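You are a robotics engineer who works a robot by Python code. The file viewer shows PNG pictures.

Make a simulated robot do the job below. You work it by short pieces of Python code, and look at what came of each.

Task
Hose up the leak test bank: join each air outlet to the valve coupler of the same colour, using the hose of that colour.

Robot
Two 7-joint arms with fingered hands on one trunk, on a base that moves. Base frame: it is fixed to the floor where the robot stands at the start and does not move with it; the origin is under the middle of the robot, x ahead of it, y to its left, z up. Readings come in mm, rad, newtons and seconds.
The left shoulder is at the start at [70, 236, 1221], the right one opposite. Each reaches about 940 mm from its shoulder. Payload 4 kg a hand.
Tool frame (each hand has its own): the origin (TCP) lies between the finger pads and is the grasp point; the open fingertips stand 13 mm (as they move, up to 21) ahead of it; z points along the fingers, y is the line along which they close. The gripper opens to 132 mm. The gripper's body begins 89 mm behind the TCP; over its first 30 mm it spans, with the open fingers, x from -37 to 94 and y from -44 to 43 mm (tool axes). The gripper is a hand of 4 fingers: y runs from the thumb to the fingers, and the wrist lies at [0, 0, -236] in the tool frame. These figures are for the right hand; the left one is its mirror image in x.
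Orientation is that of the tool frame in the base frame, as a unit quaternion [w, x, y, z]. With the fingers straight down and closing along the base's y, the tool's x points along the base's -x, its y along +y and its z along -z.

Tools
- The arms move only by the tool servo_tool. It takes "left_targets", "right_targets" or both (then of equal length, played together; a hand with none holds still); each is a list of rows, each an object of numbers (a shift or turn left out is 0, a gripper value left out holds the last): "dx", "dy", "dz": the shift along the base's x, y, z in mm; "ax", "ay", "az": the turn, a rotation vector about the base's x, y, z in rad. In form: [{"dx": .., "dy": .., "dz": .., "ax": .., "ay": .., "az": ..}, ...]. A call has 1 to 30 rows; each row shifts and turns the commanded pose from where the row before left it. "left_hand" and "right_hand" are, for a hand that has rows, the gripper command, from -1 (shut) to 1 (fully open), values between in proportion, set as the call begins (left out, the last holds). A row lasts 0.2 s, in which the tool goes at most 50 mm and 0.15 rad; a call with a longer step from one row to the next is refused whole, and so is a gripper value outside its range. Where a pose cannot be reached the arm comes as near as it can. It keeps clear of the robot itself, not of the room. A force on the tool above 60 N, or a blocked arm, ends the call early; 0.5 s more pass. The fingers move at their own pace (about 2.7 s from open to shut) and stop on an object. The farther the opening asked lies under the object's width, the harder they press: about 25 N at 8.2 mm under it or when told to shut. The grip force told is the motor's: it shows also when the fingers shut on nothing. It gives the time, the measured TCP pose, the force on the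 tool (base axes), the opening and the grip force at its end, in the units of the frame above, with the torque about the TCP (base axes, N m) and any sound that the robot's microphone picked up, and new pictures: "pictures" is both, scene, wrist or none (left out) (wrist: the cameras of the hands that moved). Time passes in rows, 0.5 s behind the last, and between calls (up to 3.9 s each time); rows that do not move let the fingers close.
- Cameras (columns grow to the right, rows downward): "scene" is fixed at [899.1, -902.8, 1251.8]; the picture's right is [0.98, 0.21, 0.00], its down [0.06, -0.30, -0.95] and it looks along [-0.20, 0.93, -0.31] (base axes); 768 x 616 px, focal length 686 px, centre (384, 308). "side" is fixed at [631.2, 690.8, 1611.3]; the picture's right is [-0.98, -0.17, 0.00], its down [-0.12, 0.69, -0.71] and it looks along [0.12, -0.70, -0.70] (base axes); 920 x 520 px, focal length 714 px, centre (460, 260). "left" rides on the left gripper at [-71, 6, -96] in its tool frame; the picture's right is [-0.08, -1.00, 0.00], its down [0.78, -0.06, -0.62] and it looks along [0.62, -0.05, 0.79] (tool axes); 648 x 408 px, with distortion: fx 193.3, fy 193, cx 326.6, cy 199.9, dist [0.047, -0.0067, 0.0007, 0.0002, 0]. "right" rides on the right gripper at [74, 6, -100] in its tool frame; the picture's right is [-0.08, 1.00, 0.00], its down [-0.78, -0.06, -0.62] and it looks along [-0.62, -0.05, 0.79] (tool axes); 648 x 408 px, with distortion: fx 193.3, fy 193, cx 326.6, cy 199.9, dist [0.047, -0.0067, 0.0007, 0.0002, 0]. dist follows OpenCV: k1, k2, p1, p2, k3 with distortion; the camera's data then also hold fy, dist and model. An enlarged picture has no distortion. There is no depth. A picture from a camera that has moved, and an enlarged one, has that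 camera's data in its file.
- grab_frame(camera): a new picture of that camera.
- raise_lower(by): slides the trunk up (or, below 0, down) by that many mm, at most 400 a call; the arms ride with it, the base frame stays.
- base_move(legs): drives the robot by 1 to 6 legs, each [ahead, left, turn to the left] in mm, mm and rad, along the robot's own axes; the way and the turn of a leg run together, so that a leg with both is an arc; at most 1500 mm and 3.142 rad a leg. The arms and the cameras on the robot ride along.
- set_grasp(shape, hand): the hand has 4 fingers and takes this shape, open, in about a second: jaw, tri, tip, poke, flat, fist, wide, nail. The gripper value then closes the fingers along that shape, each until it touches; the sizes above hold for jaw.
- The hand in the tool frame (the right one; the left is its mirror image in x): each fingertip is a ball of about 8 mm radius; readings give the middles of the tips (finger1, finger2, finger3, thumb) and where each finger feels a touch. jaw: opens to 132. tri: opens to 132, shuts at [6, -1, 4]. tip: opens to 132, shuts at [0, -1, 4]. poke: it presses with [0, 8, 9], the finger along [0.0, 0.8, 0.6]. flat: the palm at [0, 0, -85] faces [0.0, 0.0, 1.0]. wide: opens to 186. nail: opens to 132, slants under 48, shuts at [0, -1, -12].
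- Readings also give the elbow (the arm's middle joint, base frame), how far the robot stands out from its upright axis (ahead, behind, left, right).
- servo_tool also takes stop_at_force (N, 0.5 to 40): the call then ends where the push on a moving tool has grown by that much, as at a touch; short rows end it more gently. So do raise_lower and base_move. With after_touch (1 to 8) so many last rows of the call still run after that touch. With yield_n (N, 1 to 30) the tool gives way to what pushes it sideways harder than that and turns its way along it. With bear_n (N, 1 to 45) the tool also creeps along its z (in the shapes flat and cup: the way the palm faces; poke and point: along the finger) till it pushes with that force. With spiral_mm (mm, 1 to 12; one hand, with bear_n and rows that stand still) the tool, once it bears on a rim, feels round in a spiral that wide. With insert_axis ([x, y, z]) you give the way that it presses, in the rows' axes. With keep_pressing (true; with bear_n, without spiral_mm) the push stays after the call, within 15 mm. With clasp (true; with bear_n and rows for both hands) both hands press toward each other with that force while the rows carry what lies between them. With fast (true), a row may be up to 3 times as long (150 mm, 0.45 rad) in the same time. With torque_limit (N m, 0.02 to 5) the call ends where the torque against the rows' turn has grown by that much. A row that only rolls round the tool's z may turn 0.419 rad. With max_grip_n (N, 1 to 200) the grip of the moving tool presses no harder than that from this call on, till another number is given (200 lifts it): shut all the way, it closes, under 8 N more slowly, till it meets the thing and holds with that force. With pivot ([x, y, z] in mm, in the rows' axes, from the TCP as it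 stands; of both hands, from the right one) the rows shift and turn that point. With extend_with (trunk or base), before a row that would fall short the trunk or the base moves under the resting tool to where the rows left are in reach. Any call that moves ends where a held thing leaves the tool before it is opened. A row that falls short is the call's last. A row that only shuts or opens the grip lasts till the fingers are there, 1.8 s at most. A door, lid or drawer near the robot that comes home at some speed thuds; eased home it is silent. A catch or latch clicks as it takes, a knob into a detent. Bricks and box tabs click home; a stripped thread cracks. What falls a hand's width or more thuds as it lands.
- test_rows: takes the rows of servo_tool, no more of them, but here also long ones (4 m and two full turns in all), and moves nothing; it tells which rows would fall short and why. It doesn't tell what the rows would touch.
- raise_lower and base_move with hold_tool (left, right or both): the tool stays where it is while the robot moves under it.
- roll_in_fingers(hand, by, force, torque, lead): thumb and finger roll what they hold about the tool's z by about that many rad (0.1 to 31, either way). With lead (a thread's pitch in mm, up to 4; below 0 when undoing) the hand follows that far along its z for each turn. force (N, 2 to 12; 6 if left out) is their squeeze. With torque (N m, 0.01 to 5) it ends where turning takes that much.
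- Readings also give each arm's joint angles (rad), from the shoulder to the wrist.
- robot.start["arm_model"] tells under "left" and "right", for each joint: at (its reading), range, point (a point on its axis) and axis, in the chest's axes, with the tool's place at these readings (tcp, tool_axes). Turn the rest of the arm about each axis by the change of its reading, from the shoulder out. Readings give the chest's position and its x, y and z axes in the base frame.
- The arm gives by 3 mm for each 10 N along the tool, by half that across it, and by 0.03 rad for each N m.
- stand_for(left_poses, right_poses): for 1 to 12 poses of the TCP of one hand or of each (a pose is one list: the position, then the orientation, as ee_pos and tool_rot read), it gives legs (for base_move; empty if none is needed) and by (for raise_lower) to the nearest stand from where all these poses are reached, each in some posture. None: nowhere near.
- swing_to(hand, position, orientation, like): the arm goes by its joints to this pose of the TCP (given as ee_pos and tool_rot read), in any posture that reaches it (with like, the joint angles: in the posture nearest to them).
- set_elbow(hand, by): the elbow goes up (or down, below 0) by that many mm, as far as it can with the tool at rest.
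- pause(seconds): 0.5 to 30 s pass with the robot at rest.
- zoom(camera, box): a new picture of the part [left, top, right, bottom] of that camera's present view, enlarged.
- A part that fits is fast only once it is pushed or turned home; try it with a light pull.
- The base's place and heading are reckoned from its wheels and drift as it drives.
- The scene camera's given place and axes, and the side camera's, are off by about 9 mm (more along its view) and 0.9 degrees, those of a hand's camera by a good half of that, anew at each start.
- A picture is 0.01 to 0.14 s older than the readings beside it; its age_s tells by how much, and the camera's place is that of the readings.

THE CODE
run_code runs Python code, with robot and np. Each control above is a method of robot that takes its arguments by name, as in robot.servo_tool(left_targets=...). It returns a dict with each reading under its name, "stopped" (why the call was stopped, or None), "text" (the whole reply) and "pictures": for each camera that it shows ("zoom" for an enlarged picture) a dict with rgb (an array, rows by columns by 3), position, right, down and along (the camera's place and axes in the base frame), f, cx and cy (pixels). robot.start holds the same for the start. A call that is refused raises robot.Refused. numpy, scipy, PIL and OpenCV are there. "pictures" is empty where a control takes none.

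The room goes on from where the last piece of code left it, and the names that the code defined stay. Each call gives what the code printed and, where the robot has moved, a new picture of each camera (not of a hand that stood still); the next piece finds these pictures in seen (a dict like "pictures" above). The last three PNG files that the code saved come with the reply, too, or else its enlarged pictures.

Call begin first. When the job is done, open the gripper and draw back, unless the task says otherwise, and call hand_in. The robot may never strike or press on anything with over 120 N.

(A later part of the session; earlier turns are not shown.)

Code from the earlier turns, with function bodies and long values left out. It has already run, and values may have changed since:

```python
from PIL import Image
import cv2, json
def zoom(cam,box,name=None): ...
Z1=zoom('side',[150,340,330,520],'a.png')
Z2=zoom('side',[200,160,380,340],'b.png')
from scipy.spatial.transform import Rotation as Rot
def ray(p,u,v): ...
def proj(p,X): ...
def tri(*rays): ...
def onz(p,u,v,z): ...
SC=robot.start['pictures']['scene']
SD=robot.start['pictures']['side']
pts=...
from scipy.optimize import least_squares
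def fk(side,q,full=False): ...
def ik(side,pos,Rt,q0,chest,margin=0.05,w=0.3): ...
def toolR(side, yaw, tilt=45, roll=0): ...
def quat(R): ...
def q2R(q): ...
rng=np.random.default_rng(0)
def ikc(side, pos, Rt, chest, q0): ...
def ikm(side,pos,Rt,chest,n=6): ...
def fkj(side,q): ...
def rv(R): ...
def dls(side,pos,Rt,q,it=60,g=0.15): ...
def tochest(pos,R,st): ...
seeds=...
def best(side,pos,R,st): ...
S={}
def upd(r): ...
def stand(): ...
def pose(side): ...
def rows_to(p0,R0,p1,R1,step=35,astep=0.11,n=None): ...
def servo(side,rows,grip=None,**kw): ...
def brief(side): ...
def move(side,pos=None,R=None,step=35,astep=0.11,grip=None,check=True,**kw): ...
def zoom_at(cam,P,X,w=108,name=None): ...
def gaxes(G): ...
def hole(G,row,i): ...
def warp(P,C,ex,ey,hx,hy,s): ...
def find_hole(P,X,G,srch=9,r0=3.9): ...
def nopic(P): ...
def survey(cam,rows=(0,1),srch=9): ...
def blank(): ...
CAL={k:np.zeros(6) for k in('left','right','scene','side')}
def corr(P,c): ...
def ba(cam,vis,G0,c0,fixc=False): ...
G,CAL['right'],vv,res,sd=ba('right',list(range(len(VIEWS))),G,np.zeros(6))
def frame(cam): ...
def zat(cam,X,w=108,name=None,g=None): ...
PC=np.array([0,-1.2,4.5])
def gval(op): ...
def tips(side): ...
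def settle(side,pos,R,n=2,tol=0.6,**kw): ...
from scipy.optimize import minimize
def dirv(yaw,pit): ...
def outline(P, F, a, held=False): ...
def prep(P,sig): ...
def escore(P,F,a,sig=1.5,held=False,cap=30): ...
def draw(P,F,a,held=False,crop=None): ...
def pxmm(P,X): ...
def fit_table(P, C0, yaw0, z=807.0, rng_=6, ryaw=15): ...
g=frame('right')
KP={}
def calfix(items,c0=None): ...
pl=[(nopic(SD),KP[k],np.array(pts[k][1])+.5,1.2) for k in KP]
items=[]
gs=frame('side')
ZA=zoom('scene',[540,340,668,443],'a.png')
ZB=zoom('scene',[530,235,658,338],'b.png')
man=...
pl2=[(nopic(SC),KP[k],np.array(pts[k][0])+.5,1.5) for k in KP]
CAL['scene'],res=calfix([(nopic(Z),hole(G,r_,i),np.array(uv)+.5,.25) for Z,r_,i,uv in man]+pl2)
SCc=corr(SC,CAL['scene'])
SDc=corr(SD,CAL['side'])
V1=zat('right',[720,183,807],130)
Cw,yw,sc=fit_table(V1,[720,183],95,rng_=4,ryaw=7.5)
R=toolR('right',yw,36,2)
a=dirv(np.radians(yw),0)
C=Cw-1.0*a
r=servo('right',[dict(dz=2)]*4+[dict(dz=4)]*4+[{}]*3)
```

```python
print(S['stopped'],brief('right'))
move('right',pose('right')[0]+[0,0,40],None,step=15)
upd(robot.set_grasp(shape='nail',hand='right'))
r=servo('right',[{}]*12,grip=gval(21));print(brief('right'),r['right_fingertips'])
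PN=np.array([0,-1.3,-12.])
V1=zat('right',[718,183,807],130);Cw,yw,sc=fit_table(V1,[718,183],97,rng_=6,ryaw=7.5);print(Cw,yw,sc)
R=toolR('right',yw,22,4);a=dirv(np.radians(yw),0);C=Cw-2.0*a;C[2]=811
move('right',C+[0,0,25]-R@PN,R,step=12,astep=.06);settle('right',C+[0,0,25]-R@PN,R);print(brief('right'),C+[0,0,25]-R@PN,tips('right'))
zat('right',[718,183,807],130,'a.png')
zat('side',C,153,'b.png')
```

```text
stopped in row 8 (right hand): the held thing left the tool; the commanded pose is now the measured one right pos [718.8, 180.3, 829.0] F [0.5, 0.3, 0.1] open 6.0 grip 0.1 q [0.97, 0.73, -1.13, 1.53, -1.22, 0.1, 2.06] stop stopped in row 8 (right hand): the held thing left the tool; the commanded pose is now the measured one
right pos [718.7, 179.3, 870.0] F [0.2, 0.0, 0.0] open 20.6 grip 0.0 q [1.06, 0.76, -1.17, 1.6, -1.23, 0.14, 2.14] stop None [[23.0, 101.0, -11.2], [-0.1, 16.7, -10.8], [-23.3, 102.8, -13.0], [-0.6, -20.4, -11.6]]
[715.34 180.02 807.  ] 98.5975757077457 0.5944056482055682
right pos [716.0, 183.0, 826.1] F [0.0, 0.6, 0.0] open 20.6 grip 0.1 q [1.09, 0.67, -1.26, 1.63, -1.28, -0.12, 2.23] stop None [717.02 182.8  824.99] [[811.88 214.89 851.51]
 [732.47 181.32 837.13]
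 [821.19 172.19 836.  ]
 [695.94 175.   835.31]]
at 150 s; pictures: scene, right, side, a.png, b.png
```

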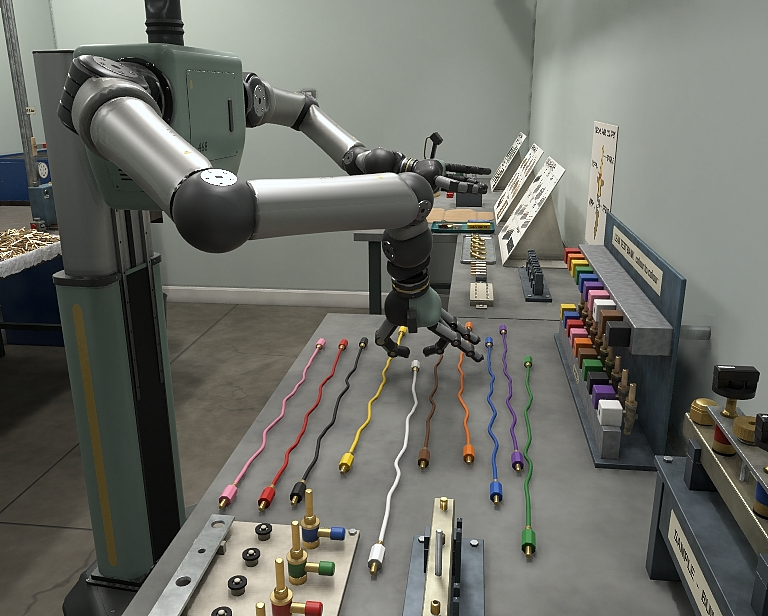

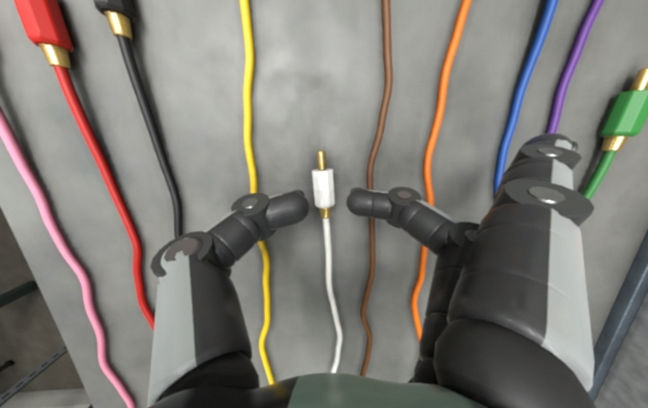

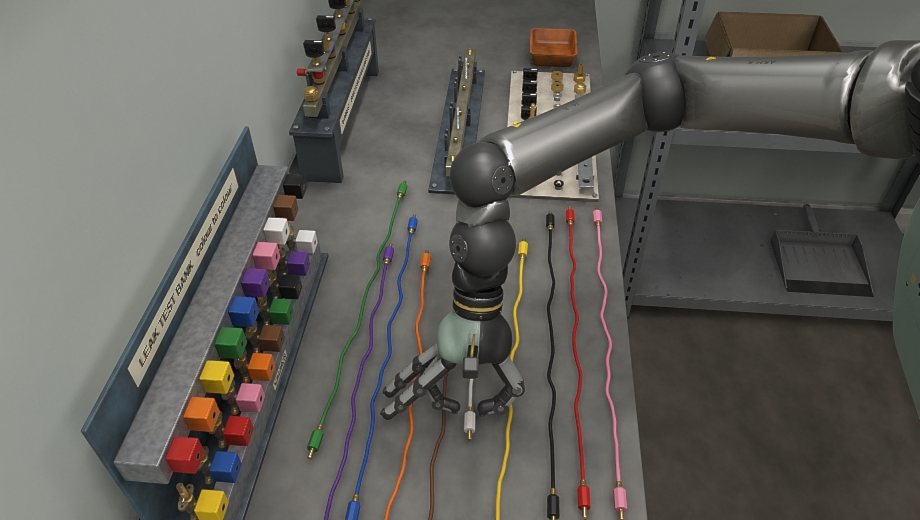

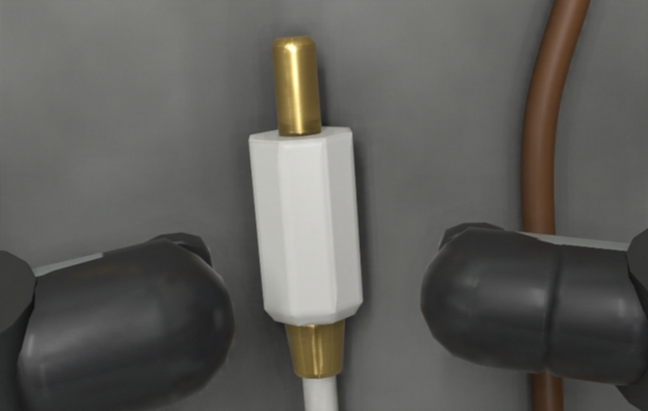

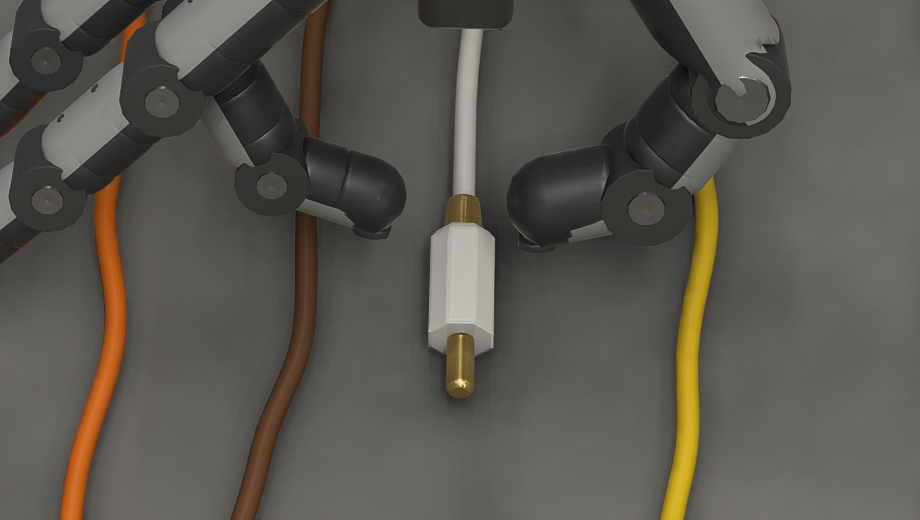

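```python
def tch(side):
    t=S.get(side+'_touch');return t
def hs(side='right'):
    r=S;return f"pos {r[side+'_ee_pos']} F {r[side+'_contact_force']} open {r[side+'_opening']} grip {r[side+'_finger_force']} tips {r[side+'_fingertips']} touch {r.get(side+'_touch')} stop {r['stopped']}"
def upd(r):
    for k in('left_touch','right_touch','left_mean force','right_mean force','sound','sounds'): S.pop(k,None)
    S.update({k:v for k,v in r.items() if k not in('pictures',)})
    for l in r['text'].split('\n'):
        if 'sound' in l or 'click' in l or 'thud' in l or 'heard' in l: print('  >>',l)
    return r
move('right',C+[0,0,5]-R@PN,R,step=8)
r=servo('right',[dict(dz=-1)]*12,stop_at_force=4);print(hs(),tips('right'))
for k in range(5):
    r=servo('right',[dict(dz=-1.0),{},{}]);print(r['right_ee_pos'],r['right_mean force'],r.get('right_touch'))
    if r['right_mean force'][2]>4: break
print(tips('right'))
r=servo('right',[{}]*6,grip=-1,max_grip_n=6);print(hs())
zat('side',C,153,'a.png')
r=servo('right',[dict(dz=2)]*3+[dict(dz=5)]*3+[{}]*3);print(hs())
zat('right',C+[0,0,20],130,'b.png')
zat('side',C+[0,0,20],153,'c.png')
```

```text
pos [717.6, 182.0, 800.1] F [0.0, 0.4, 1.8] open 20.6 grip 0.0 tips [[23.0, 101.0, -11.2], [-0.1, 16.7, -10.8], [-23.3, 102.8, -13.0], [-0.3, -20.0, -13.3]] touch [None, None, None, [-6.5, -21.8, -3.5]] stop stopped in row 8 (right hand): the force on the tool changed by as much as was asked; the commanded pose now lies on the row's line, as far along as the tool got [[813.29 213.72 826.43]
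 [733.95 180.29 811.29]
 [822.67 170.99 811.04]
 [697.76 173.74 810.83]]
[717.3, 182.3, 800.6] [-0.42, -0.6, 1.77] [None, None, None, [-6.3, -20.4, -3.3]]
[717.1, 182.3, 800.4] [-1.48, 0.24, 3.83] [None, None, None, [-5.9, -21.8, -3.9]]
[716.9, 182.3, 800.2] [-1.79, 0.15, 6.54] [None, None, None, [-5.7, -21.6, -4.1]]
[[812.67 214.14 826.09]
 [733.3  180.62 811.32]
 [822.02 171.39 810.73]
 [697.11 174.04 811.02]]
pos [719.7, 181.2, 799.7] F [1.3, -0.8, 4.5] open 9.8 grip 6.5 tips [[22.6, 79.5, 3.1], [-0.6, 11.4, -10.6], [-22.3, 97.6, -7.8], [0.0, -16.0, -13.5]] touch [None, [-0.3, 6.0, -10.5], [-24.1, 95.1, -2.1], [-0.6, -9.0, -11.1]] stop None
pos [718.8, 181.7, 818.6] F [-0.1, -0.1, 0.4] open 9.9 grip 3.6 tips [[23.4, 89.0, -2.2], [0.5, 11.8, -9.9], [-23.0, 88.8, -3.3], [0.0, -16.0, -13.5]] touch [None, [0.5, 6.2, -10.0], None, [-0.3, -7.7, -12.0]] stop None
at 160 s; pictures: scene, right, side, a.png, b.png, c.png
```

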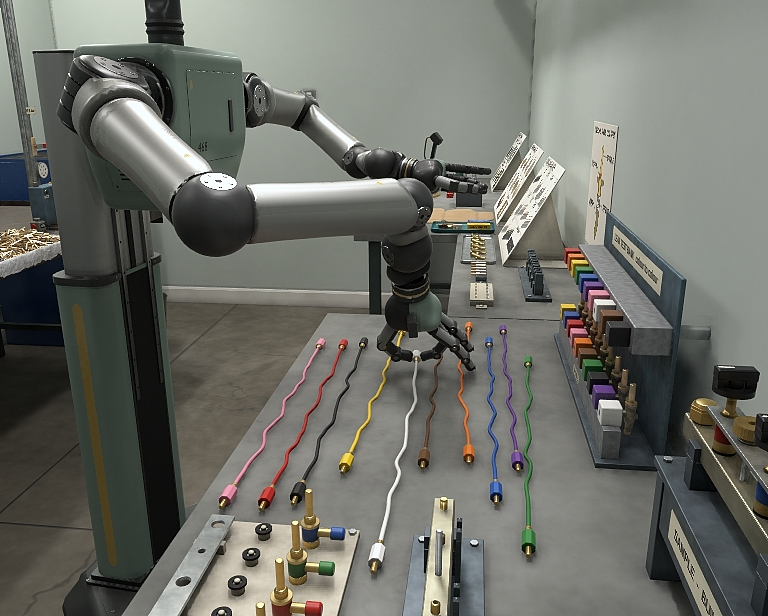

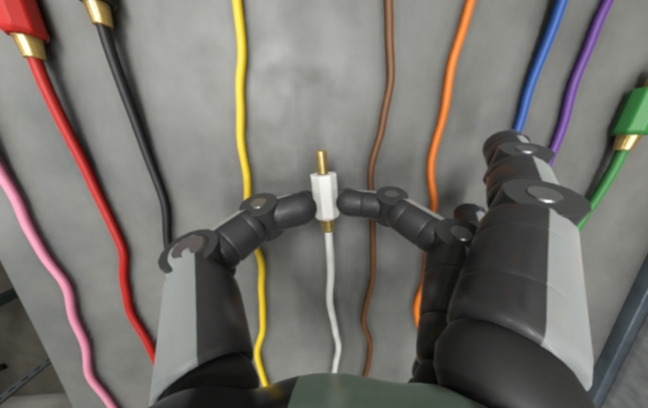

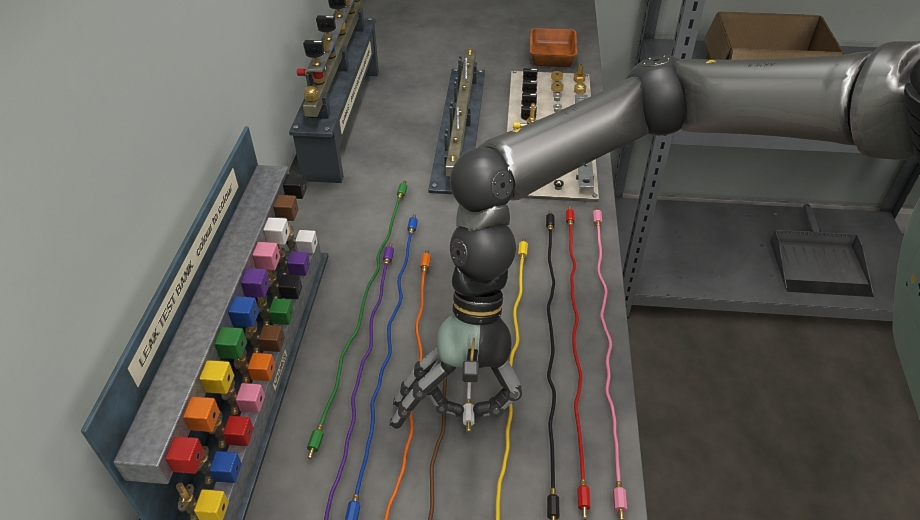

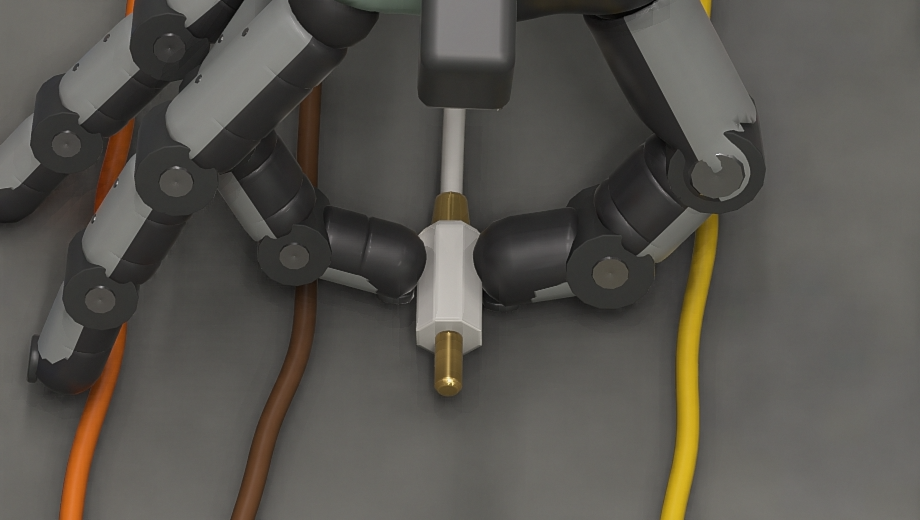

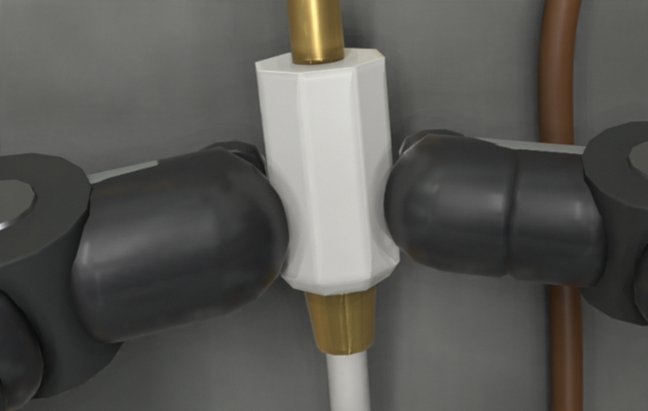

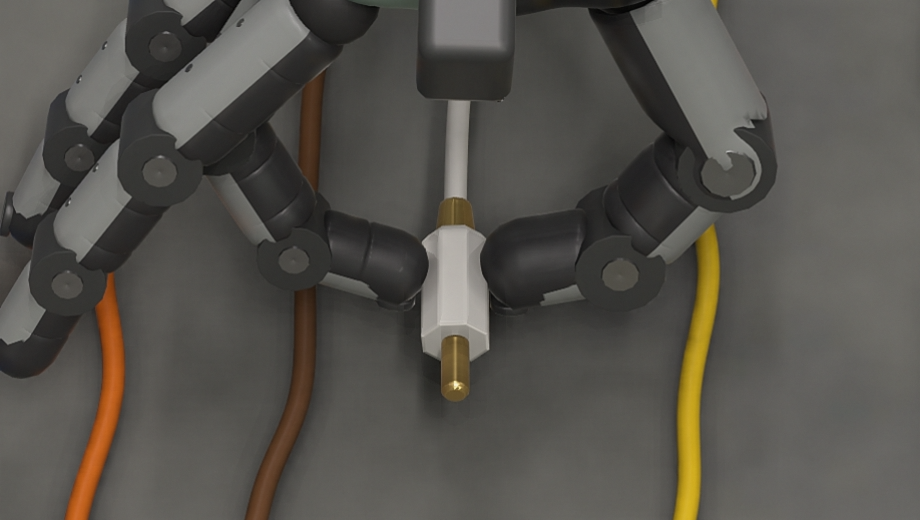

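```python
def fit_multi(Ps,F0,a0,rng_=3,rang=8,held=True,wts=None,coarse=True):
    yaw0=np.degrees(np.arctan2(a0[1],a0[0]));p0=np.degrees(np.arcsin(a0[2]));wts=wts or [1]*len(Ps)
    ks=[pxmm(P,F0) for P in Ps]
    def f(x,m):
        a=dirv(np.radians(x[3]),np.radians(x[4]))
        return -sum(w*escore(P,x[:3],a,round(max(1.1,k*m),1),held) for P,k,w in zip(Ps,ks,wts))/sum(wts)
    x0=np.r_[F0,yaw0,p0];st=[x0]
    if coarse:
        c=[x0+np.r_[rng.uniform(-rng_,rng_,3),rng.uniform(-rang,rang,2)] for i in range(400)];c.sort(key=lambda x:f(x,.9));st+=c[:4]
    out=[]
    for x in st:
        for m,h in((.8,1.),(.25,.4)):
            o=minimize(f,x,args=(m,),method='Nelder-Mead',options=dict(initial_simplex=np.vstack([x,x+np.diag([h,h,h,3*h,3*h])]),xatol=.04,fatol=2e-4,maxfev=350));x=o.x
        out.append((o.fun,x))
    sc,x=min(out,key=lambda o:o[0]);a=dirv(np.radians(x[3]),np.radians(x[4]))
    return x[:3],a,[round(escore(P,x[:3],a,round(max(1.1,k*.25),1),held),2) for P,k in zip(Ps,ks)]
def ang(a): return np.round(np.degrees([np.arctan2(a[1],a[0]),np.arcsin(a[2])]),1)
def sheet(Ps,F,a,name='a.png',mm=75,px=380):
    ims=[]
    for P in Ps:
        k=pxmm(P,F);n=int(mm*k);im=cv2.getRectSubPix(P['rgb'],(n,n),tuple(float(v)-.5 for v in proj(P,F-a*10)));im=cv2.resize(im,(px,px),interpolation=cv2.INTER_CUBIC)
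        for u in (proj(P,outline(P,F,a)[0])-proj(P,F-a*10))*px/n+px/2-.5: cv2.circle(im,(int(u[0]*8),int(u[1]*8)),9,(0,255,255),-1,cv2.LINE_AA,3)
        ims.append(im)
    im=np.hstack(ims)
    if name: Image.fromarray(im).save(name)
    return im
def look_held(side,F0,a0,cams=('side','scene'),name='a.png',**kw):
    Ps=[zat(side,F0-8*a0,160)]+[zat(c,F0-8*a0,153 if c=='side' else 128) for c in cams]
    F,a,sc=fit_multi(Ps,F0,a0,**kw);im=sheet(Ps,F,a,name);return F,a,sc,im
p,R=pose('right');a0=dirv(np.radians(yw),0);F0=p+R@PN+15*a0-[0,0,4]
ims=[]
for fN in (6,12,25):
    r=servo('right',[{}]*10,grip=-1,max_grip_n=fN);print(hs())
    F0,a0,sc,im=look_held('right',F0,a0,cams=('side',),name=None);ims.append(im);p,R=pose('right');print(F0,ang(a0),sc,R.T@(F0-p),R.T@a0)
r=upd(robot.pause(seconds=10));print(hs())
F0,a0,sc,im=look_held('right',F0,a0,cams=('side',),name=None);ims.append(im);p,R=pose('right');print(F0,ang(a0),sc,R.T@(F0-p),R.T@a0)
Image.fromarray(np.vstack([ims[0],ims[-1]])).save('a.png')
```

```text
pos [718.7, 181.8, 818.4] F [0.1, 0.2, -0.7] open 9.9 grip 2.7 tips [[23.4, 89.0, -2.2], [0.5, 11.8, -9.9], [-23.0, 88.8, -3.3], [0.0, -16.0, -13.5]] touch [None, [-0.2, 5.9, -10.3], None, [0.2, -7.7, -12.5]] stop None
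[714.84 192.64 823.75] [98.6 12.8] [0.25, 0.53] [12.53 -1.79 -0.86] [0.99 0.02 0.16]
pos [718.7, 181.8, 818.4] F [0.4, -0.3, 0.3] open 9.6 grip 5.6 tips [[22.5, 80.7, 1.7], [-0.4, 11.4, -10.5], [-22.3, 80.9, 3.1], [0.0, -16.0, -13.5]] touch [None, [-0.6, 6.2, -9.5], None, [0.8, -8.2, -12.1]] stop None
[714.61 192.69 823.84] [98.4 12.9] [0.25, 0.53] [12.65 -2.   -0.92] [0.99 0.02 0.16]
pos [718.7, 181.7, 818.5] F [-0.2, 0.2, 0.4] open 8.7 grip 11.3 tips [[23.4, 77.6, 2.8], [-0.2, 11.2, -11.7], [-23.3, 78.5, 3.8], [-0.7, -15.5, -12.7]] touch [None, [0.2, 5.3, -9.6], None, [0.2, -8.1, -11.0]] stop None
[715.12 192.91 821.95] [97.5 23. ] [0.25, 0.56] [12.12 -1.58  1.  ] [ 1.    0.05 -0.02]
pos [718.7, 181.7, 818.5] F [-0.5, 0.3, 1.1] open 8.7 grip 11.7 tips [[23.4, 77.6, 2.8], [-0.2, 11.2, -11.7], [-23.3, 78.5, 3.8], [-0.7, -15.5, -12.7]] touch [None, [-0.8, 5.8, -10.9], None, [-0.9, -8.5, -11.0]] stop None
[715.06 193.21 822.48] [97.7 23.7] [0.24, 0.55] [12.6  -1.56  0.62] [ 1.    0.05 -0.03]
at 176 s; pictures: scene, side, a.png
```

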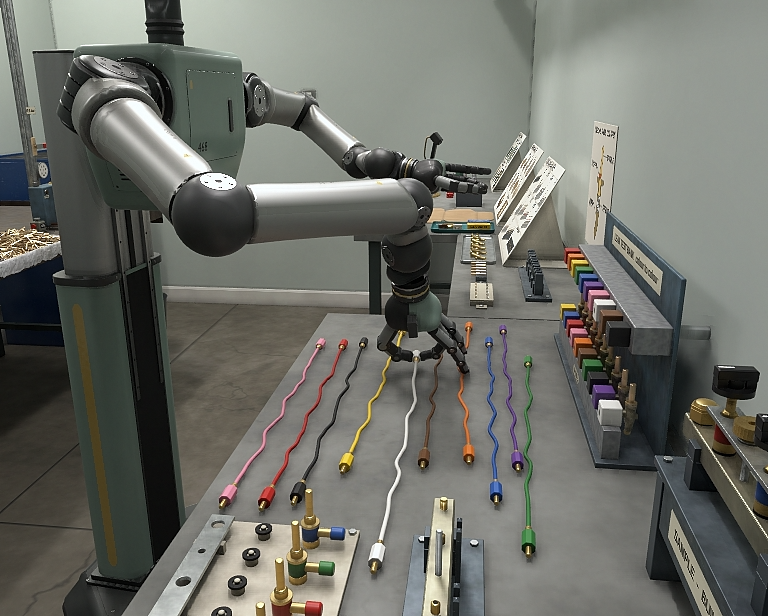

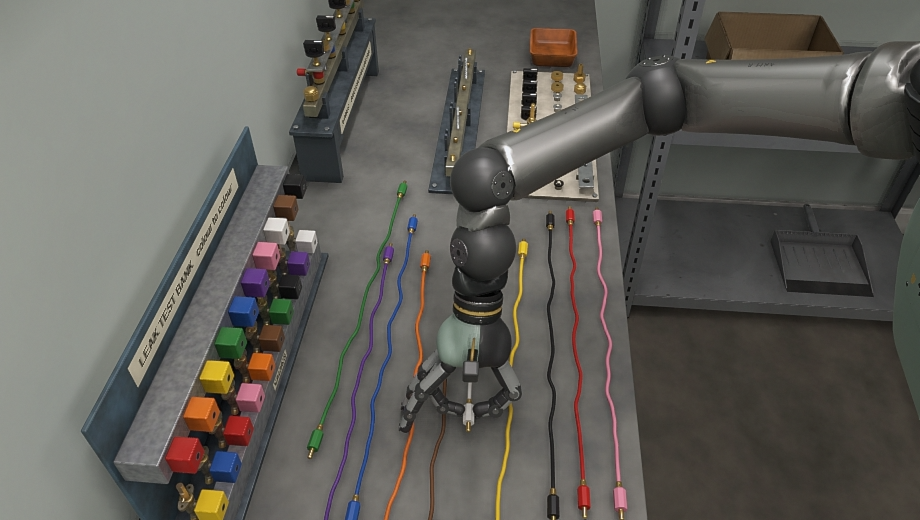

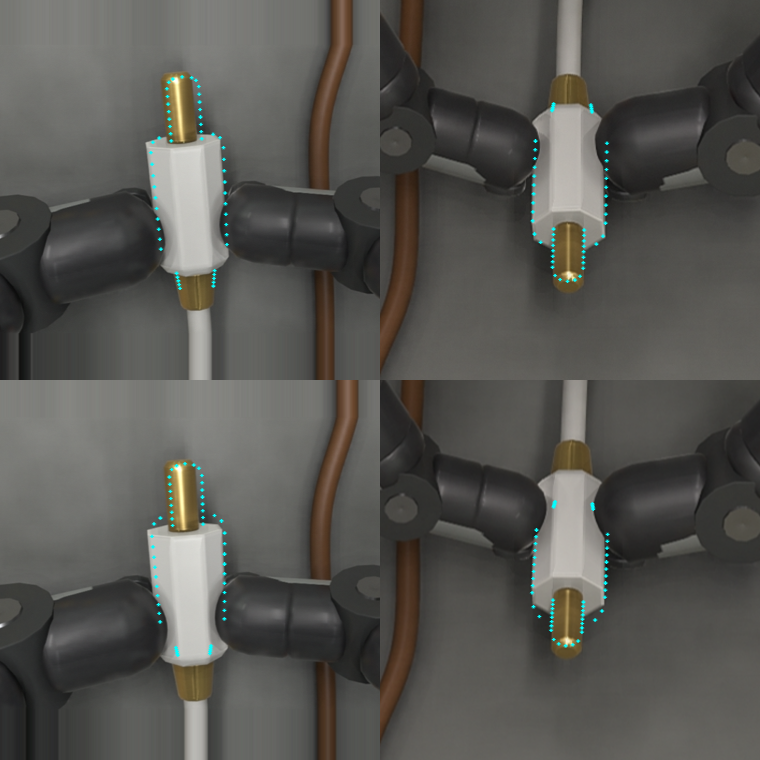

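```python
def toolC(side,yaw,tilt,roll,cam='back'):
    # roll>0 lifts the idle fingers. cam 'top' as toolR; 'back': turned half round its z
    if cam=='top': return toolR(side,yaw,tilt,roll)
    return toolR(side,yaw,tilt,-roll)@np.diag([-1.,-1,1])
for s in seeds: seeds[s]=[[1.0,.5,-1.2,1.5,-.6,0,j7] for j7 in(-2,0,2)]+[[.4,.2,-.2,1.6,0,-1.2,j7] for j7 in(-1,1.8)]+[[1.5,.5,-1.9,1.6,-.8,-.6,-.5]]
def rep(side,T,st):
    print(side,st)
    for nm,pos,R in T:
        pos=np.array(pos,float)-R@PN
        q,e,mg,el=best(side,pos,R,st);print('  ',nm,round(e,1),round(mg,2),q,np.round(el+st[:3]))
TR=[(n,[x,y,811],toolC('right',-85,28,5)) for n,x,y in[('pinkR',570,-258),('yelR',685,-157),('orgR',836,-106),('grnR',916,-274)]]
TLb=[(n,[x,y,811],toolC('right',95,28,5)) for n,x,y in[('pinkL',521,254),('yelL',645,355),('purL',858,405),('grnL',903,241)]]
TS=[(f'sock{r_}{i}',hole(G,r_,i)-15*gaxes(G)[0],toolC('right',5,28,32)) for r_ in(0,1) for i in(0,5,9)]
rep('right',TR+TLb+TS,(193,285,1300,0))
rep('right',TR+TLb+TS,(230,180,1350,0))
```

```text
right (193, 285, 1300, 0)
   pinkR 0.0 0.5 [-0.3   0.41  0.19  1.91  0.51 -1.51 -0.62] [198. -95. 989.]
   yelR 0.0 0.35 [ 0.08  0.54 -0.31  1.71  0.52 -1.66 -0.28] [ 315. -122. 1001.]
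   orgR 0.0 0.5 [ 0.65  0.39 -0.39  1.05 -0.77 -1.5   0.83] [ 480.  -73. 1058.]
   grnR 20.1 0.07 [ 1.09  0.33 -0.38  0.1   0.   -0.98 -0.14] [ 568.  -53. 1172.]
   pinkL 0.0 0.51 [ 0.92  0.71 -1.56  2.   -0.95 -0.29 -0.6 ] [ 486. -154. 1129.]
   yelL 0.0 0.6 [ 1.2   0.31 -1.75  1.5  -0.86 -0.01 -0.54] [ 575.  -29. 1171.]
   purL 22.6 0.02 [ 1.1  -0.36  0.37  0.05 -0.03 -1.15 -2.98] [ 567.  160. 1178.]
   grnL 24.1 0.02 [ 1.12 -0.14  0.48  0.08  0.02 -1.29  2.98] [ 584.   85. 1177.]
   sock00 0.0 0.4 [ 1.2  -0.   -1.57  0.62 -0.58  0.02  0.58] [ 585.   80. 1176.]
   sock05 0.0 0.71 [ 1.21  0.42 -1.54  0.75 -0.63  0.26  0.4 ] [ 570.  -64. 1185.]
   sock09 8.8 0.03 [ 1.18  0.34 -2.22  0.07  0.01  1.    0.93] [ 563.  -44. 1155.]
   sock10 0.0 0.53 [ 1.37  0.12 -1.53  0.91 -0.74 -0.06  0.74] [ 602.   37. 1232.]
   sock15 0.0 0.7 [ 1.37  0.55 -1.53  1.01 -0.77  0.19  0.53] [ 568. -105. 1241.]
   sock19 0.0 0.47 [ 1.47  0.55 -1.89  0.51 -0.67  0.76  0.39] [ 569. -108. 1260.]
right (230, 180, 1350, 0)
   pinkR 0.0 0.5 [-0.39  0.64 -0.28  1.98  0.64 -1.51 -0.19] [ 219. -255. 1075.]
   yelR 0.0 0.32 [ 0.04  0.44 -0.31  1.74 -0.55 -1.69  0.8 ] [ 340. -196. 1034.]
   orgR 0.0 0.47 [ 0.59  0.29 -0.56  1.08 -0.82 -1.54  1.09] [ 509. -138. 1085.]
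   grnR 0.0 0.5 [ 0.77  0.23 -0.31  0.54  0.29 -1.17 -0.24] [ 557. -125. 1128.]
   pinkL 0.0 0.65 [ 0.89  0.4  -1.72  1.82 -0.81 -0.43 -0.54] [ 552. -164. 1138.]
   yelL 0.0 0.44 [ 0.91  0.04 -1.5   1.21 -0.97 -0.25 -0.72] [ 574.  -39. 1139.]
   purL 84.0 0.02 [ 1.1  -0.38 -2.55  0.1  -0.06  0.89  0.15] [ 567.   90. 1185.]
   grnL 40.5 0.02 [ 1.04 -0.27  0.41  0.05 -0.06 -1.13 -2.98] [ 604.   24. 1206.]
   sock00 23.3 0.02 [ 1.13 -0.38 -2.29  0.19 -0.26  0.31  1.19] [ 573.   95. 1199.]
   sock05 0.0 0.71 [ 1.1   0.31 -1.52  0.85 -0.54  0.05  0.46] [ 601. -133. 1198.]
   sock09 0.0 0.58 [ 1.14  0.48 -1.59  0.62 -0.57  0.42  0.3 ] [ 590. -189. 1215.]
   sock10 0.0 0.27 [ 1.26 -0.13 -1.52  0.72 -0.66 -0.16  0.71] [ 622.   19. 1249.]
   sock15 0.0 0.78 [ 1.25  0.45 -1.5   1.14 -0.69 -0.04  0.62] [ 609. -178. 1252.]
   sock19 0.0 0.74 [ 1.28  0.67 -1.51  0.98 -0.73  0.28  0.39] [ 577. -247. 1268.]
at 176 s; pictures: none, as the robot has not moved
```

```python
p,R=pose('right')
move('right',p+[-12,90,0],R,step=12);print(hs())
zoom('side',[380,130,620,480],'a.png')
r=servo('right',[dict(dz=-3)]*4+[dict(dz=-1)]*7,stop_at_force=6);print(hs())
r=servo('right',[{}]*4,grip=gval(22),max_grip_n=200);print(hs())
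move('right',pose('right')[0]+[0,0,90],None,step=15)
for st in ((193,285,1220,0),(193,285,1180,0)):
    rep('right',[(n,[x,y,811],toolC('right',w,28,5)) for n,x,y,w in[('blackL',599,277,95),('whL',703,270,98),('purL',858,405,95),('grnL',903,241,92)]]+[(f'sock{i}',hole(G,0,i)-15*gaxes(G)[0],toolC('right',5,28,32)) for i in(6,9)],st)
```

```text
pos [706.2, 272.5, 818.6] F [-0.1, -0.3, -0.2] open 8.7 grip 10.6 tips [[23.4, 77.6, 2.8], [-0.2, 11.2, -11.7], [-23.0, 78.0, 4.1], [-0.7, -15.5, -12.7]] touch [None, [0.1, 6.0, -10.3], None, [0.1, -7.5, -10.6]] stop None
pos [706.4, 272.3, 811.9] F [0.1, 0.3, 1.6] open 7.0 grip 25.0 tips [[23.4, 77.6, 2.8], [-0.2, 11.2, -11.7], [-22.1, 79.7, 3.8], [-0.7, -15.5, -12.7]] touch [None, [1.8, 5.4, -8.5], [-24.4, 79.6, 8.3], [1.9, -8.6, -8.0]] stop stopped in row 5 (right hand): the force on the tool changed by as much as was asked; the commanded pose now lies on the row's line, as far along as the tool got
pos [705.6, 270.8, 811.0] F [-0.1, 0.2, -1.0] open 22.8 grip 0.0 tips [[22.8, 101.7, -12.1], [0.0, 19.0, -11.0], [-22.4, 103.3, -11.6], [0.0, -21.5, -12.6]] touch None stop None
right (193, 285, 1220, 0)
   blackL 0.0 0.54 [ 1.33  0.61 -1.74  1.94 -0.92 -0.03 -0.39] [ 553. -124. 1145.]
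   whL 0.0 0.54 [ 1.43  0.47 -1.8   1.54 -0.93  0.24 -0.6 ] [ 579.  -83. 1168.]
   purL 0.0 0.03 [ 1.1  -0.37  0.29  0.25 -0.31 -1.36 -2.69] [ 565.  167. 1099.]
   grnL 0.0 0.24 [ 1.11 -0.14  0.42  0.28 -0.44 -1.47 -2.76] [ 583.   85. 1092.]
   sock6 0.0 0.72 [ 1.34  0.56 -1.54  0.89 -0.75  0.28  0.43] [ 563. -110. 1150.]
   sock9 0.0 0.43 [ 1.06  0.21  0.81  0.46 -0.55 -1.33 -1.6 ] [ 563.  -44. 1076.]
right (193, 285, 1180, 0)
   blackL 0.0 0.51 [ 1.43  0.62 -1.74  2.   -0.95  0.02 -0.31] [ 557. -129. 1133.]
   whL 0.0 0.53 [ 1.52  0.49 -1.81  1.6  -0.94  0.29 -0.54] [ 580.  -89. 1157.]
   purL 0.0 0.14 [ 1.53 -0.26 -2.42  0.48 -0.45  1.01 -0.22] [ 589.  157. 1144.]
   grnL 0.0 0.27 [ 1.14 -0.13  0.44  0.32 -0.71 -1.53 -2.49] [ 587.   80. 1062.]
   sock6 0.0 0.67 [ 1.4   0.6  -1.54  0.96 -0.8   0.27  0.48] [ 561. -120. 1131.]
   sock9 0.0 0.49 [ 1.49  0.56 -1.87  0.52 -0.71  0.75  0.37] [ 568. -111. 1146.]
at 183 s; pictures: scene, right, side, a.png
```

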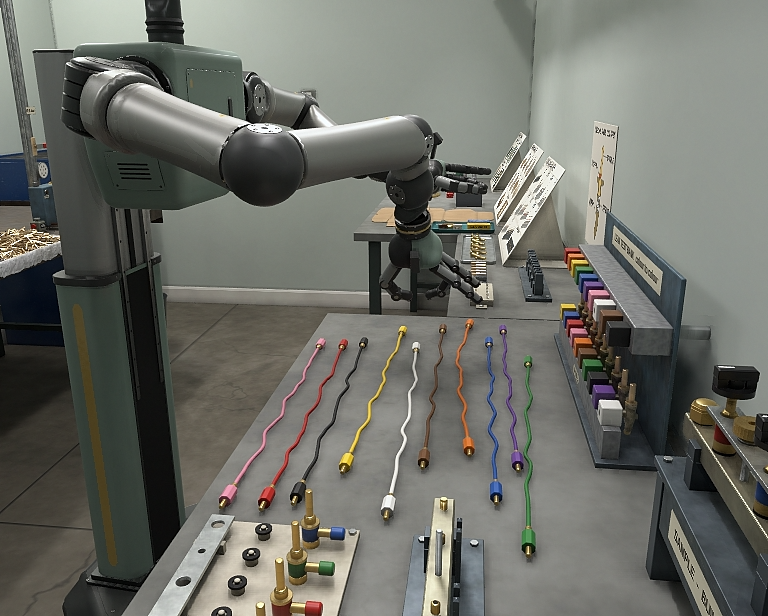

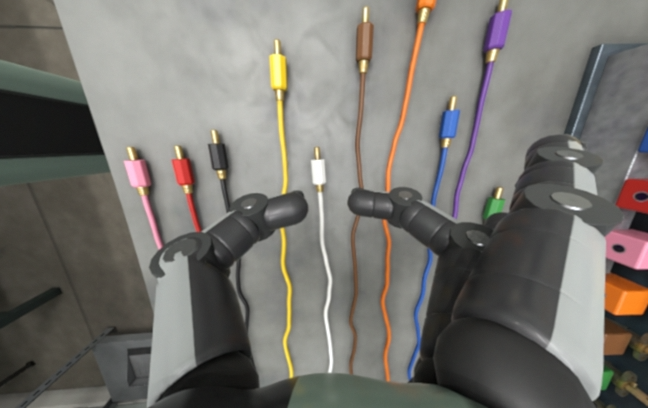

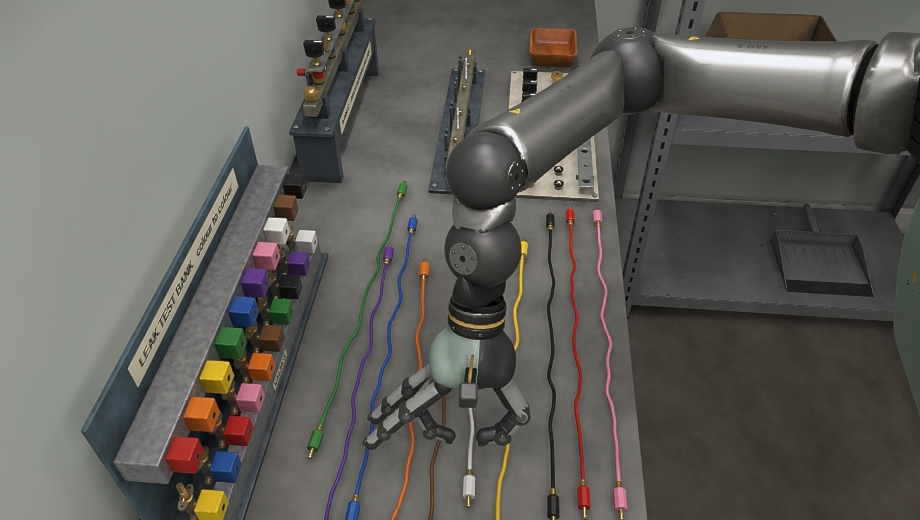

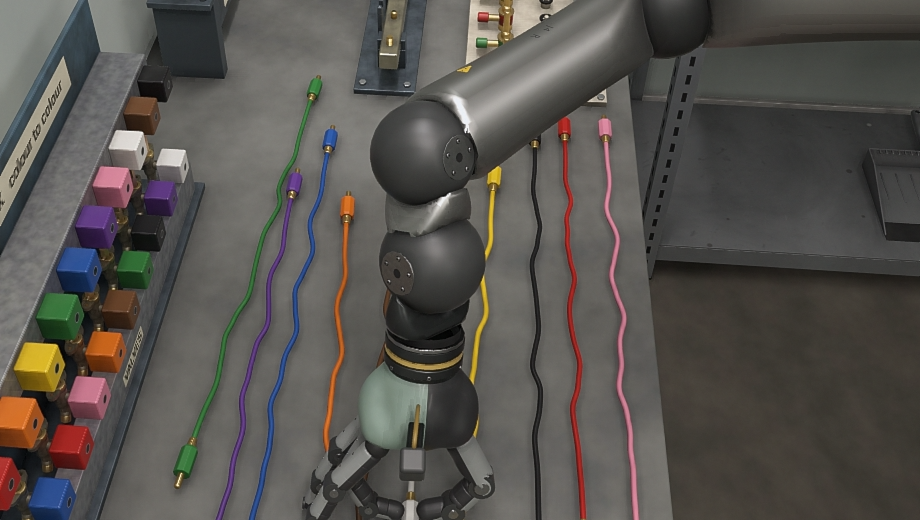

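```python
def pinch(side): p,R=pose(side);return p+R@PN
def movep(side,C,R=None,**kw):
    R=pose(side)[1] if R is None else R
    return move(side,np.array(C,float)-R@PN,R,**kw)
movep('right',[730,230,960],toolR('right',95,28,0))
r=upd(robot.raise_lower(by=-50));print(r['chest position'])
for k in range(3):
    p,R=pose('right');R1=R@Rot.from_euler('z',-np.pi/3).as_matrix();movep('right',pinch('right'),R1,astep=.14)
print(brief('right'),S['right_elbow'])
R=toolC('right',92,28,5)
movep('right',[903,235,850],R);print(brief('right'),S['right_elbow'],tips('right'))
V1=zat('right',KP['greenL'],130);Cw,yw,sc=fit_table(V1,KP['greenL'],92,rng_=4,ryaw=7.5);print(Cw,yw,sc)
a=dirv(np.radians(yw),0);sheet([V1],Cw+13*a,a)
```

```text
[193.3, 287.2, 1206.3]
right pos [726.4, 236.0, 901.1] F [0.1, -0.1, 0.7] open 22.8 grip 0.0 q [1.74, 0.63, -1.87, 1.74, -0.91, 0.34, -0.46] stop None [556.6, -128.7, 1238.6]
right pos [900.5, 240.7, 839.5] F [-6.9, -1.3, 1.4] open 22.3 grip 0.2 q [1.56, -0.01, -2.31, 0.46, -0.77, 1.06, -0.67] stop None [605.0, 76.7, 1176.1] [[798.57 211.42 847.85]
 [882.56 234.92 850.76]
 [798.86 251.58 868.8 ]
 [919.96 234.73 848.9 ]]
[905.91 242.   807.  ] 91.07859741803321 0.44038436662311353
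at 193 s; pictures: scene, right, left, side, a.png
```

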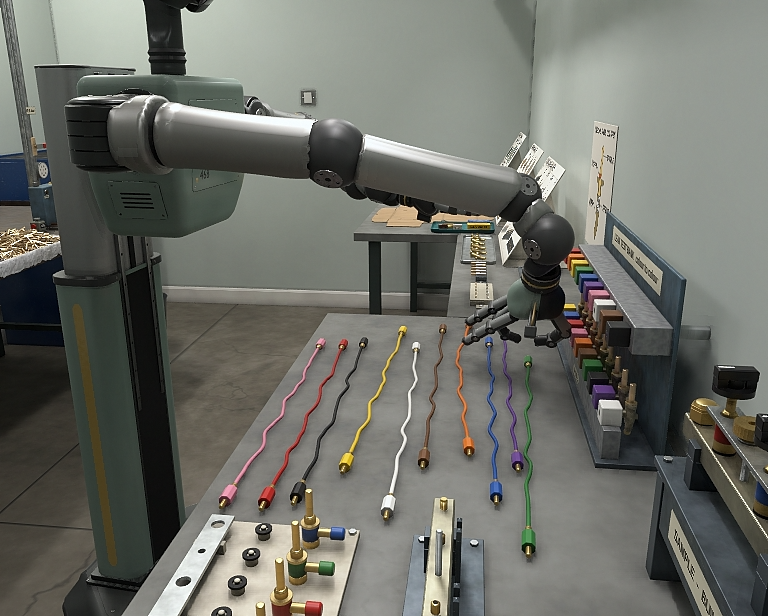

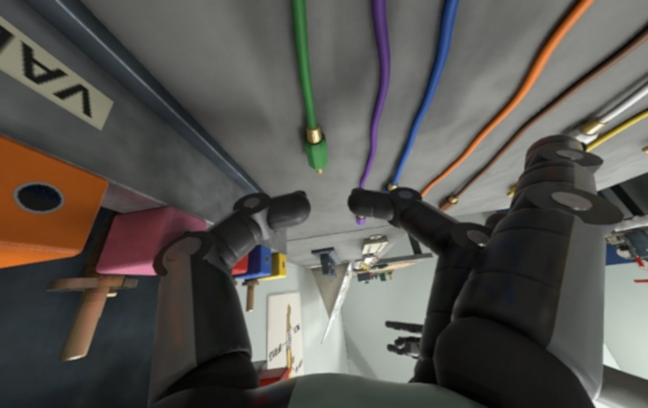

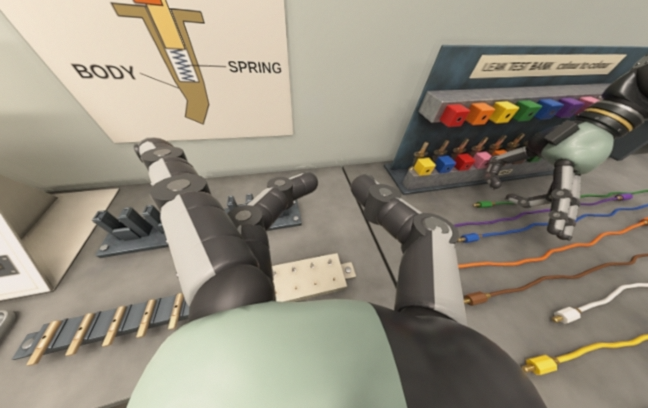

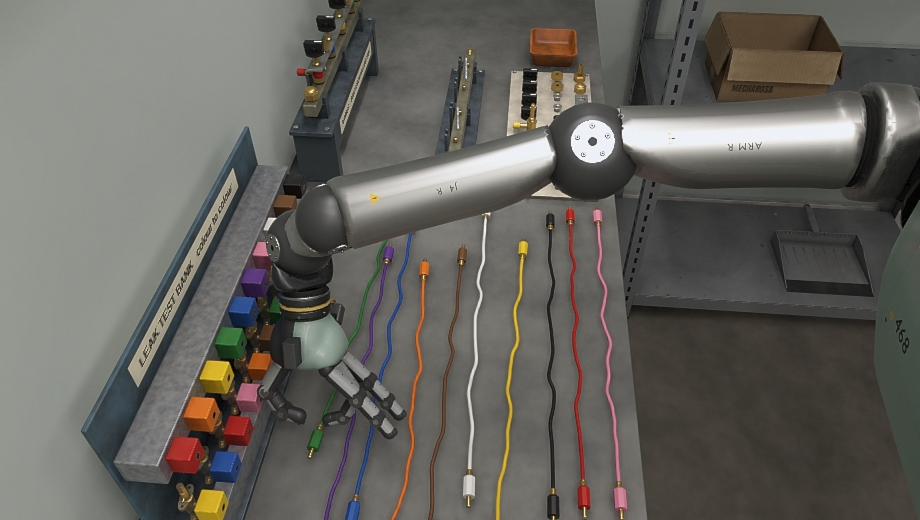

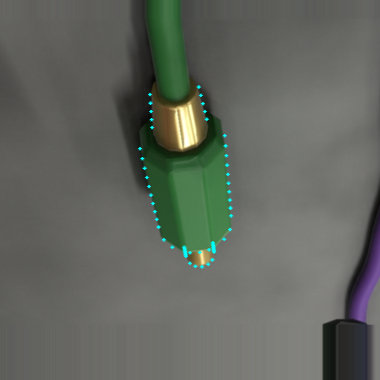

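```python
R=toolC('right',92,28,3.5)
servo('right',[dict(dx=-6),{}]);print(hs())
movep('right',[898,236,848],R,grip=gval(19),step=5,astep=.03);servo('right',[{}]*3);print(hs(),tips('right'))
V1=zat('right',KP['greenL'],130);Cw,yw,sc=fit_table(V1,[904,241],92,rng_=4,ryaw=7.5);print(Cw,yw,sc)
V2=zat('side',KP['greenL'],153);print(fit_table(V2,[904,241],92,rng_=4,ryaw=7.5))
a=dirv(np.radians(yw),0);sheet([V1,V2],Cw+13*a,a,mm=110,px=450)
```

```text
pos [895.2, 239.3, 839.6] F [0.2, 1.1, -1.2] open 22.3 grip 0.0 tips [[22.9, 103.2, -11.9], [0.0, 19.0, -11.0], [-22.4, 103.3, -11.6], [0.9, -21.1, -12.9]] touch None stop None
pos [895.9, 243.2, 836.5] F [0.3, 0.7, -0.3] open 18.3 grip 0.1 tips [[22.9, 101.3, -10.9], [-0.1, 17.4, -10.2], [-23.7, 100.8, -11.2], [-0.2, -18.9, -11.6]] touch None stop None [[795.62 214.56 841.75]
 [879.26 237.99 846.63]
 [796.12 255.7  863.64]
 [915.57 238.62 845.67]]
[904.49 242.27 807.  ] 90.9539093362439 0.4426387357352033
(array([904.59, 242.42, 807.  ]), np.float64(91.34996919301861), np.float64(0.34291294541849054))
at 197 s; pictures: scene, right, side, a.png
```

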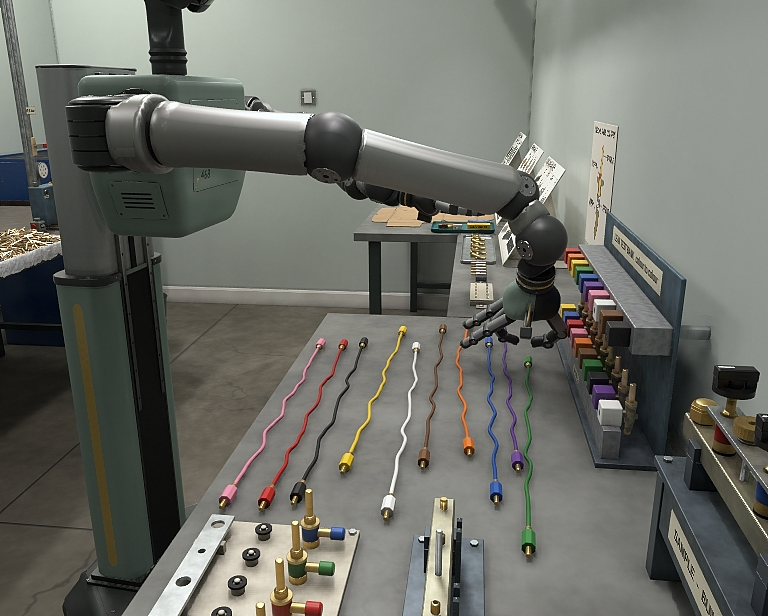

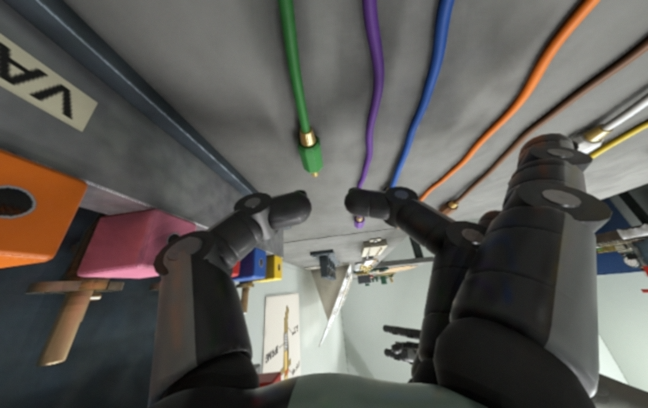

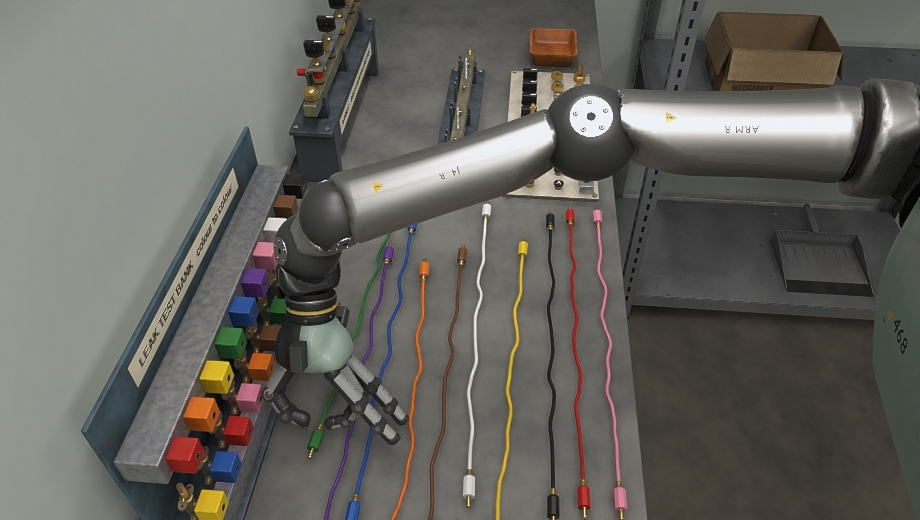

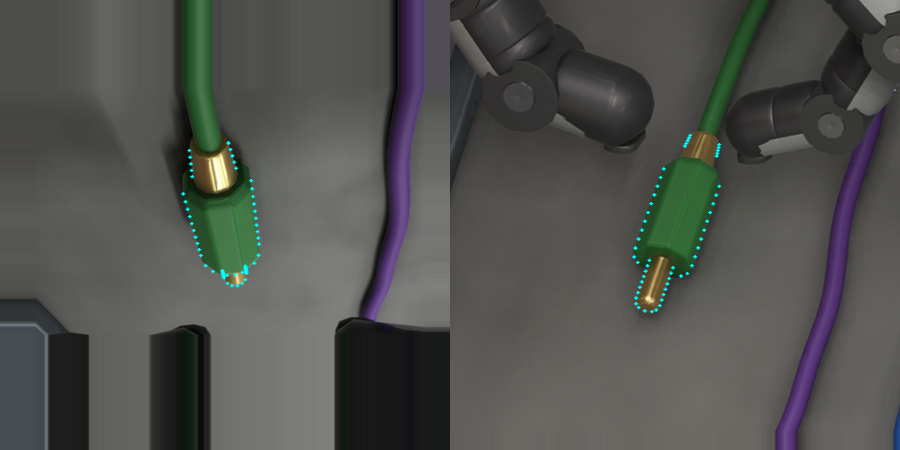

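```python
def nudge(side,C,R=None,n=2,tol=.7):
    for k in range(n):
        p,Rn=pose(side);Rt=Rn if R is None else R;pos=np.array(C,float)-Rt@PN
        if np.linalg.norm(p-pos)<tol and np.linalg.norm(rv(Rn@Rt.T))<.008: break
        servo(side,rows_to(p,Rn,pos,Rt,8,.03)+[{}])
def touchdown(side,fmin=4):
    r=servo(side,[dict(dz=-1.2)]*14,stop_at_force=4)
    for k in range(5):
        r=servo(side,[dict(dz=-1.0),{},{}])
        if r[side+'_mean force'][2]>fmin: break
    t=tips(side);print('down: finger',t[1],'thumb',t[3],'idle z',t[[0,2],2],'F',r[side+'_mean force'],r.get(side+'_touch'))
    return t
R=toolC('right',91,28,4);a=dirv(np.radians(91),0);C=Cw-2.5*a
r=servo('right',rows_to(*pose('right'),np.array([C[0]-4,C[1],823])-R@PN,R,6,.03),stop_at_force=4);print(hs(),tips('right'))
nudge('right',[C[0]-3,C[1],821],R,n=1);print(hs(),tips('right'))
t=touchdown('right')
zat('side',KP['greenL'],153,'a.png')
```

```text
pos [898.5, 245.7, 812.6] F [-1.2, -0.6, 0.2] open 18.3 grip 0.0 tips [[23.1, 101.8, -12.7], [-0.1, 17.4, -10.2], [-23.7, 100.8, -11.2], [-0.2, -18.9, -11.6]] touch None stop None [[797.63 216.81 819.62]
 [881.85 240.59 822.77]
 [798.92 258.9  840.13]
 [918.16 240.93 821.69]]
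pos [899.9, 245.4, 809.6] F [-0.6, -0.2, -1.2] open 18.3 grip 0.1 tips [[23.1, 101.8, -12.7], [-0.1, 17.4, -10.2], [-23.7, 100.8, -11.2], [-0.2, -18.9, -11.6]] touch None stop None [[798.73 217.85 817.59]
 [883.29 240.47 819.93]
 [800.81 259.83 838.24]
 [919.59 240.33 818.46]]
down: finger [883.78 239.79 811.21] thumb [920.58 238.8  811.12] idle z [808.79 829.39] F [-1.67, 0.02, 4.82] [None, None, None, [5.7, -19.4, -3.6]]
at 203 s; pictures: scene, right, side, a.png
```

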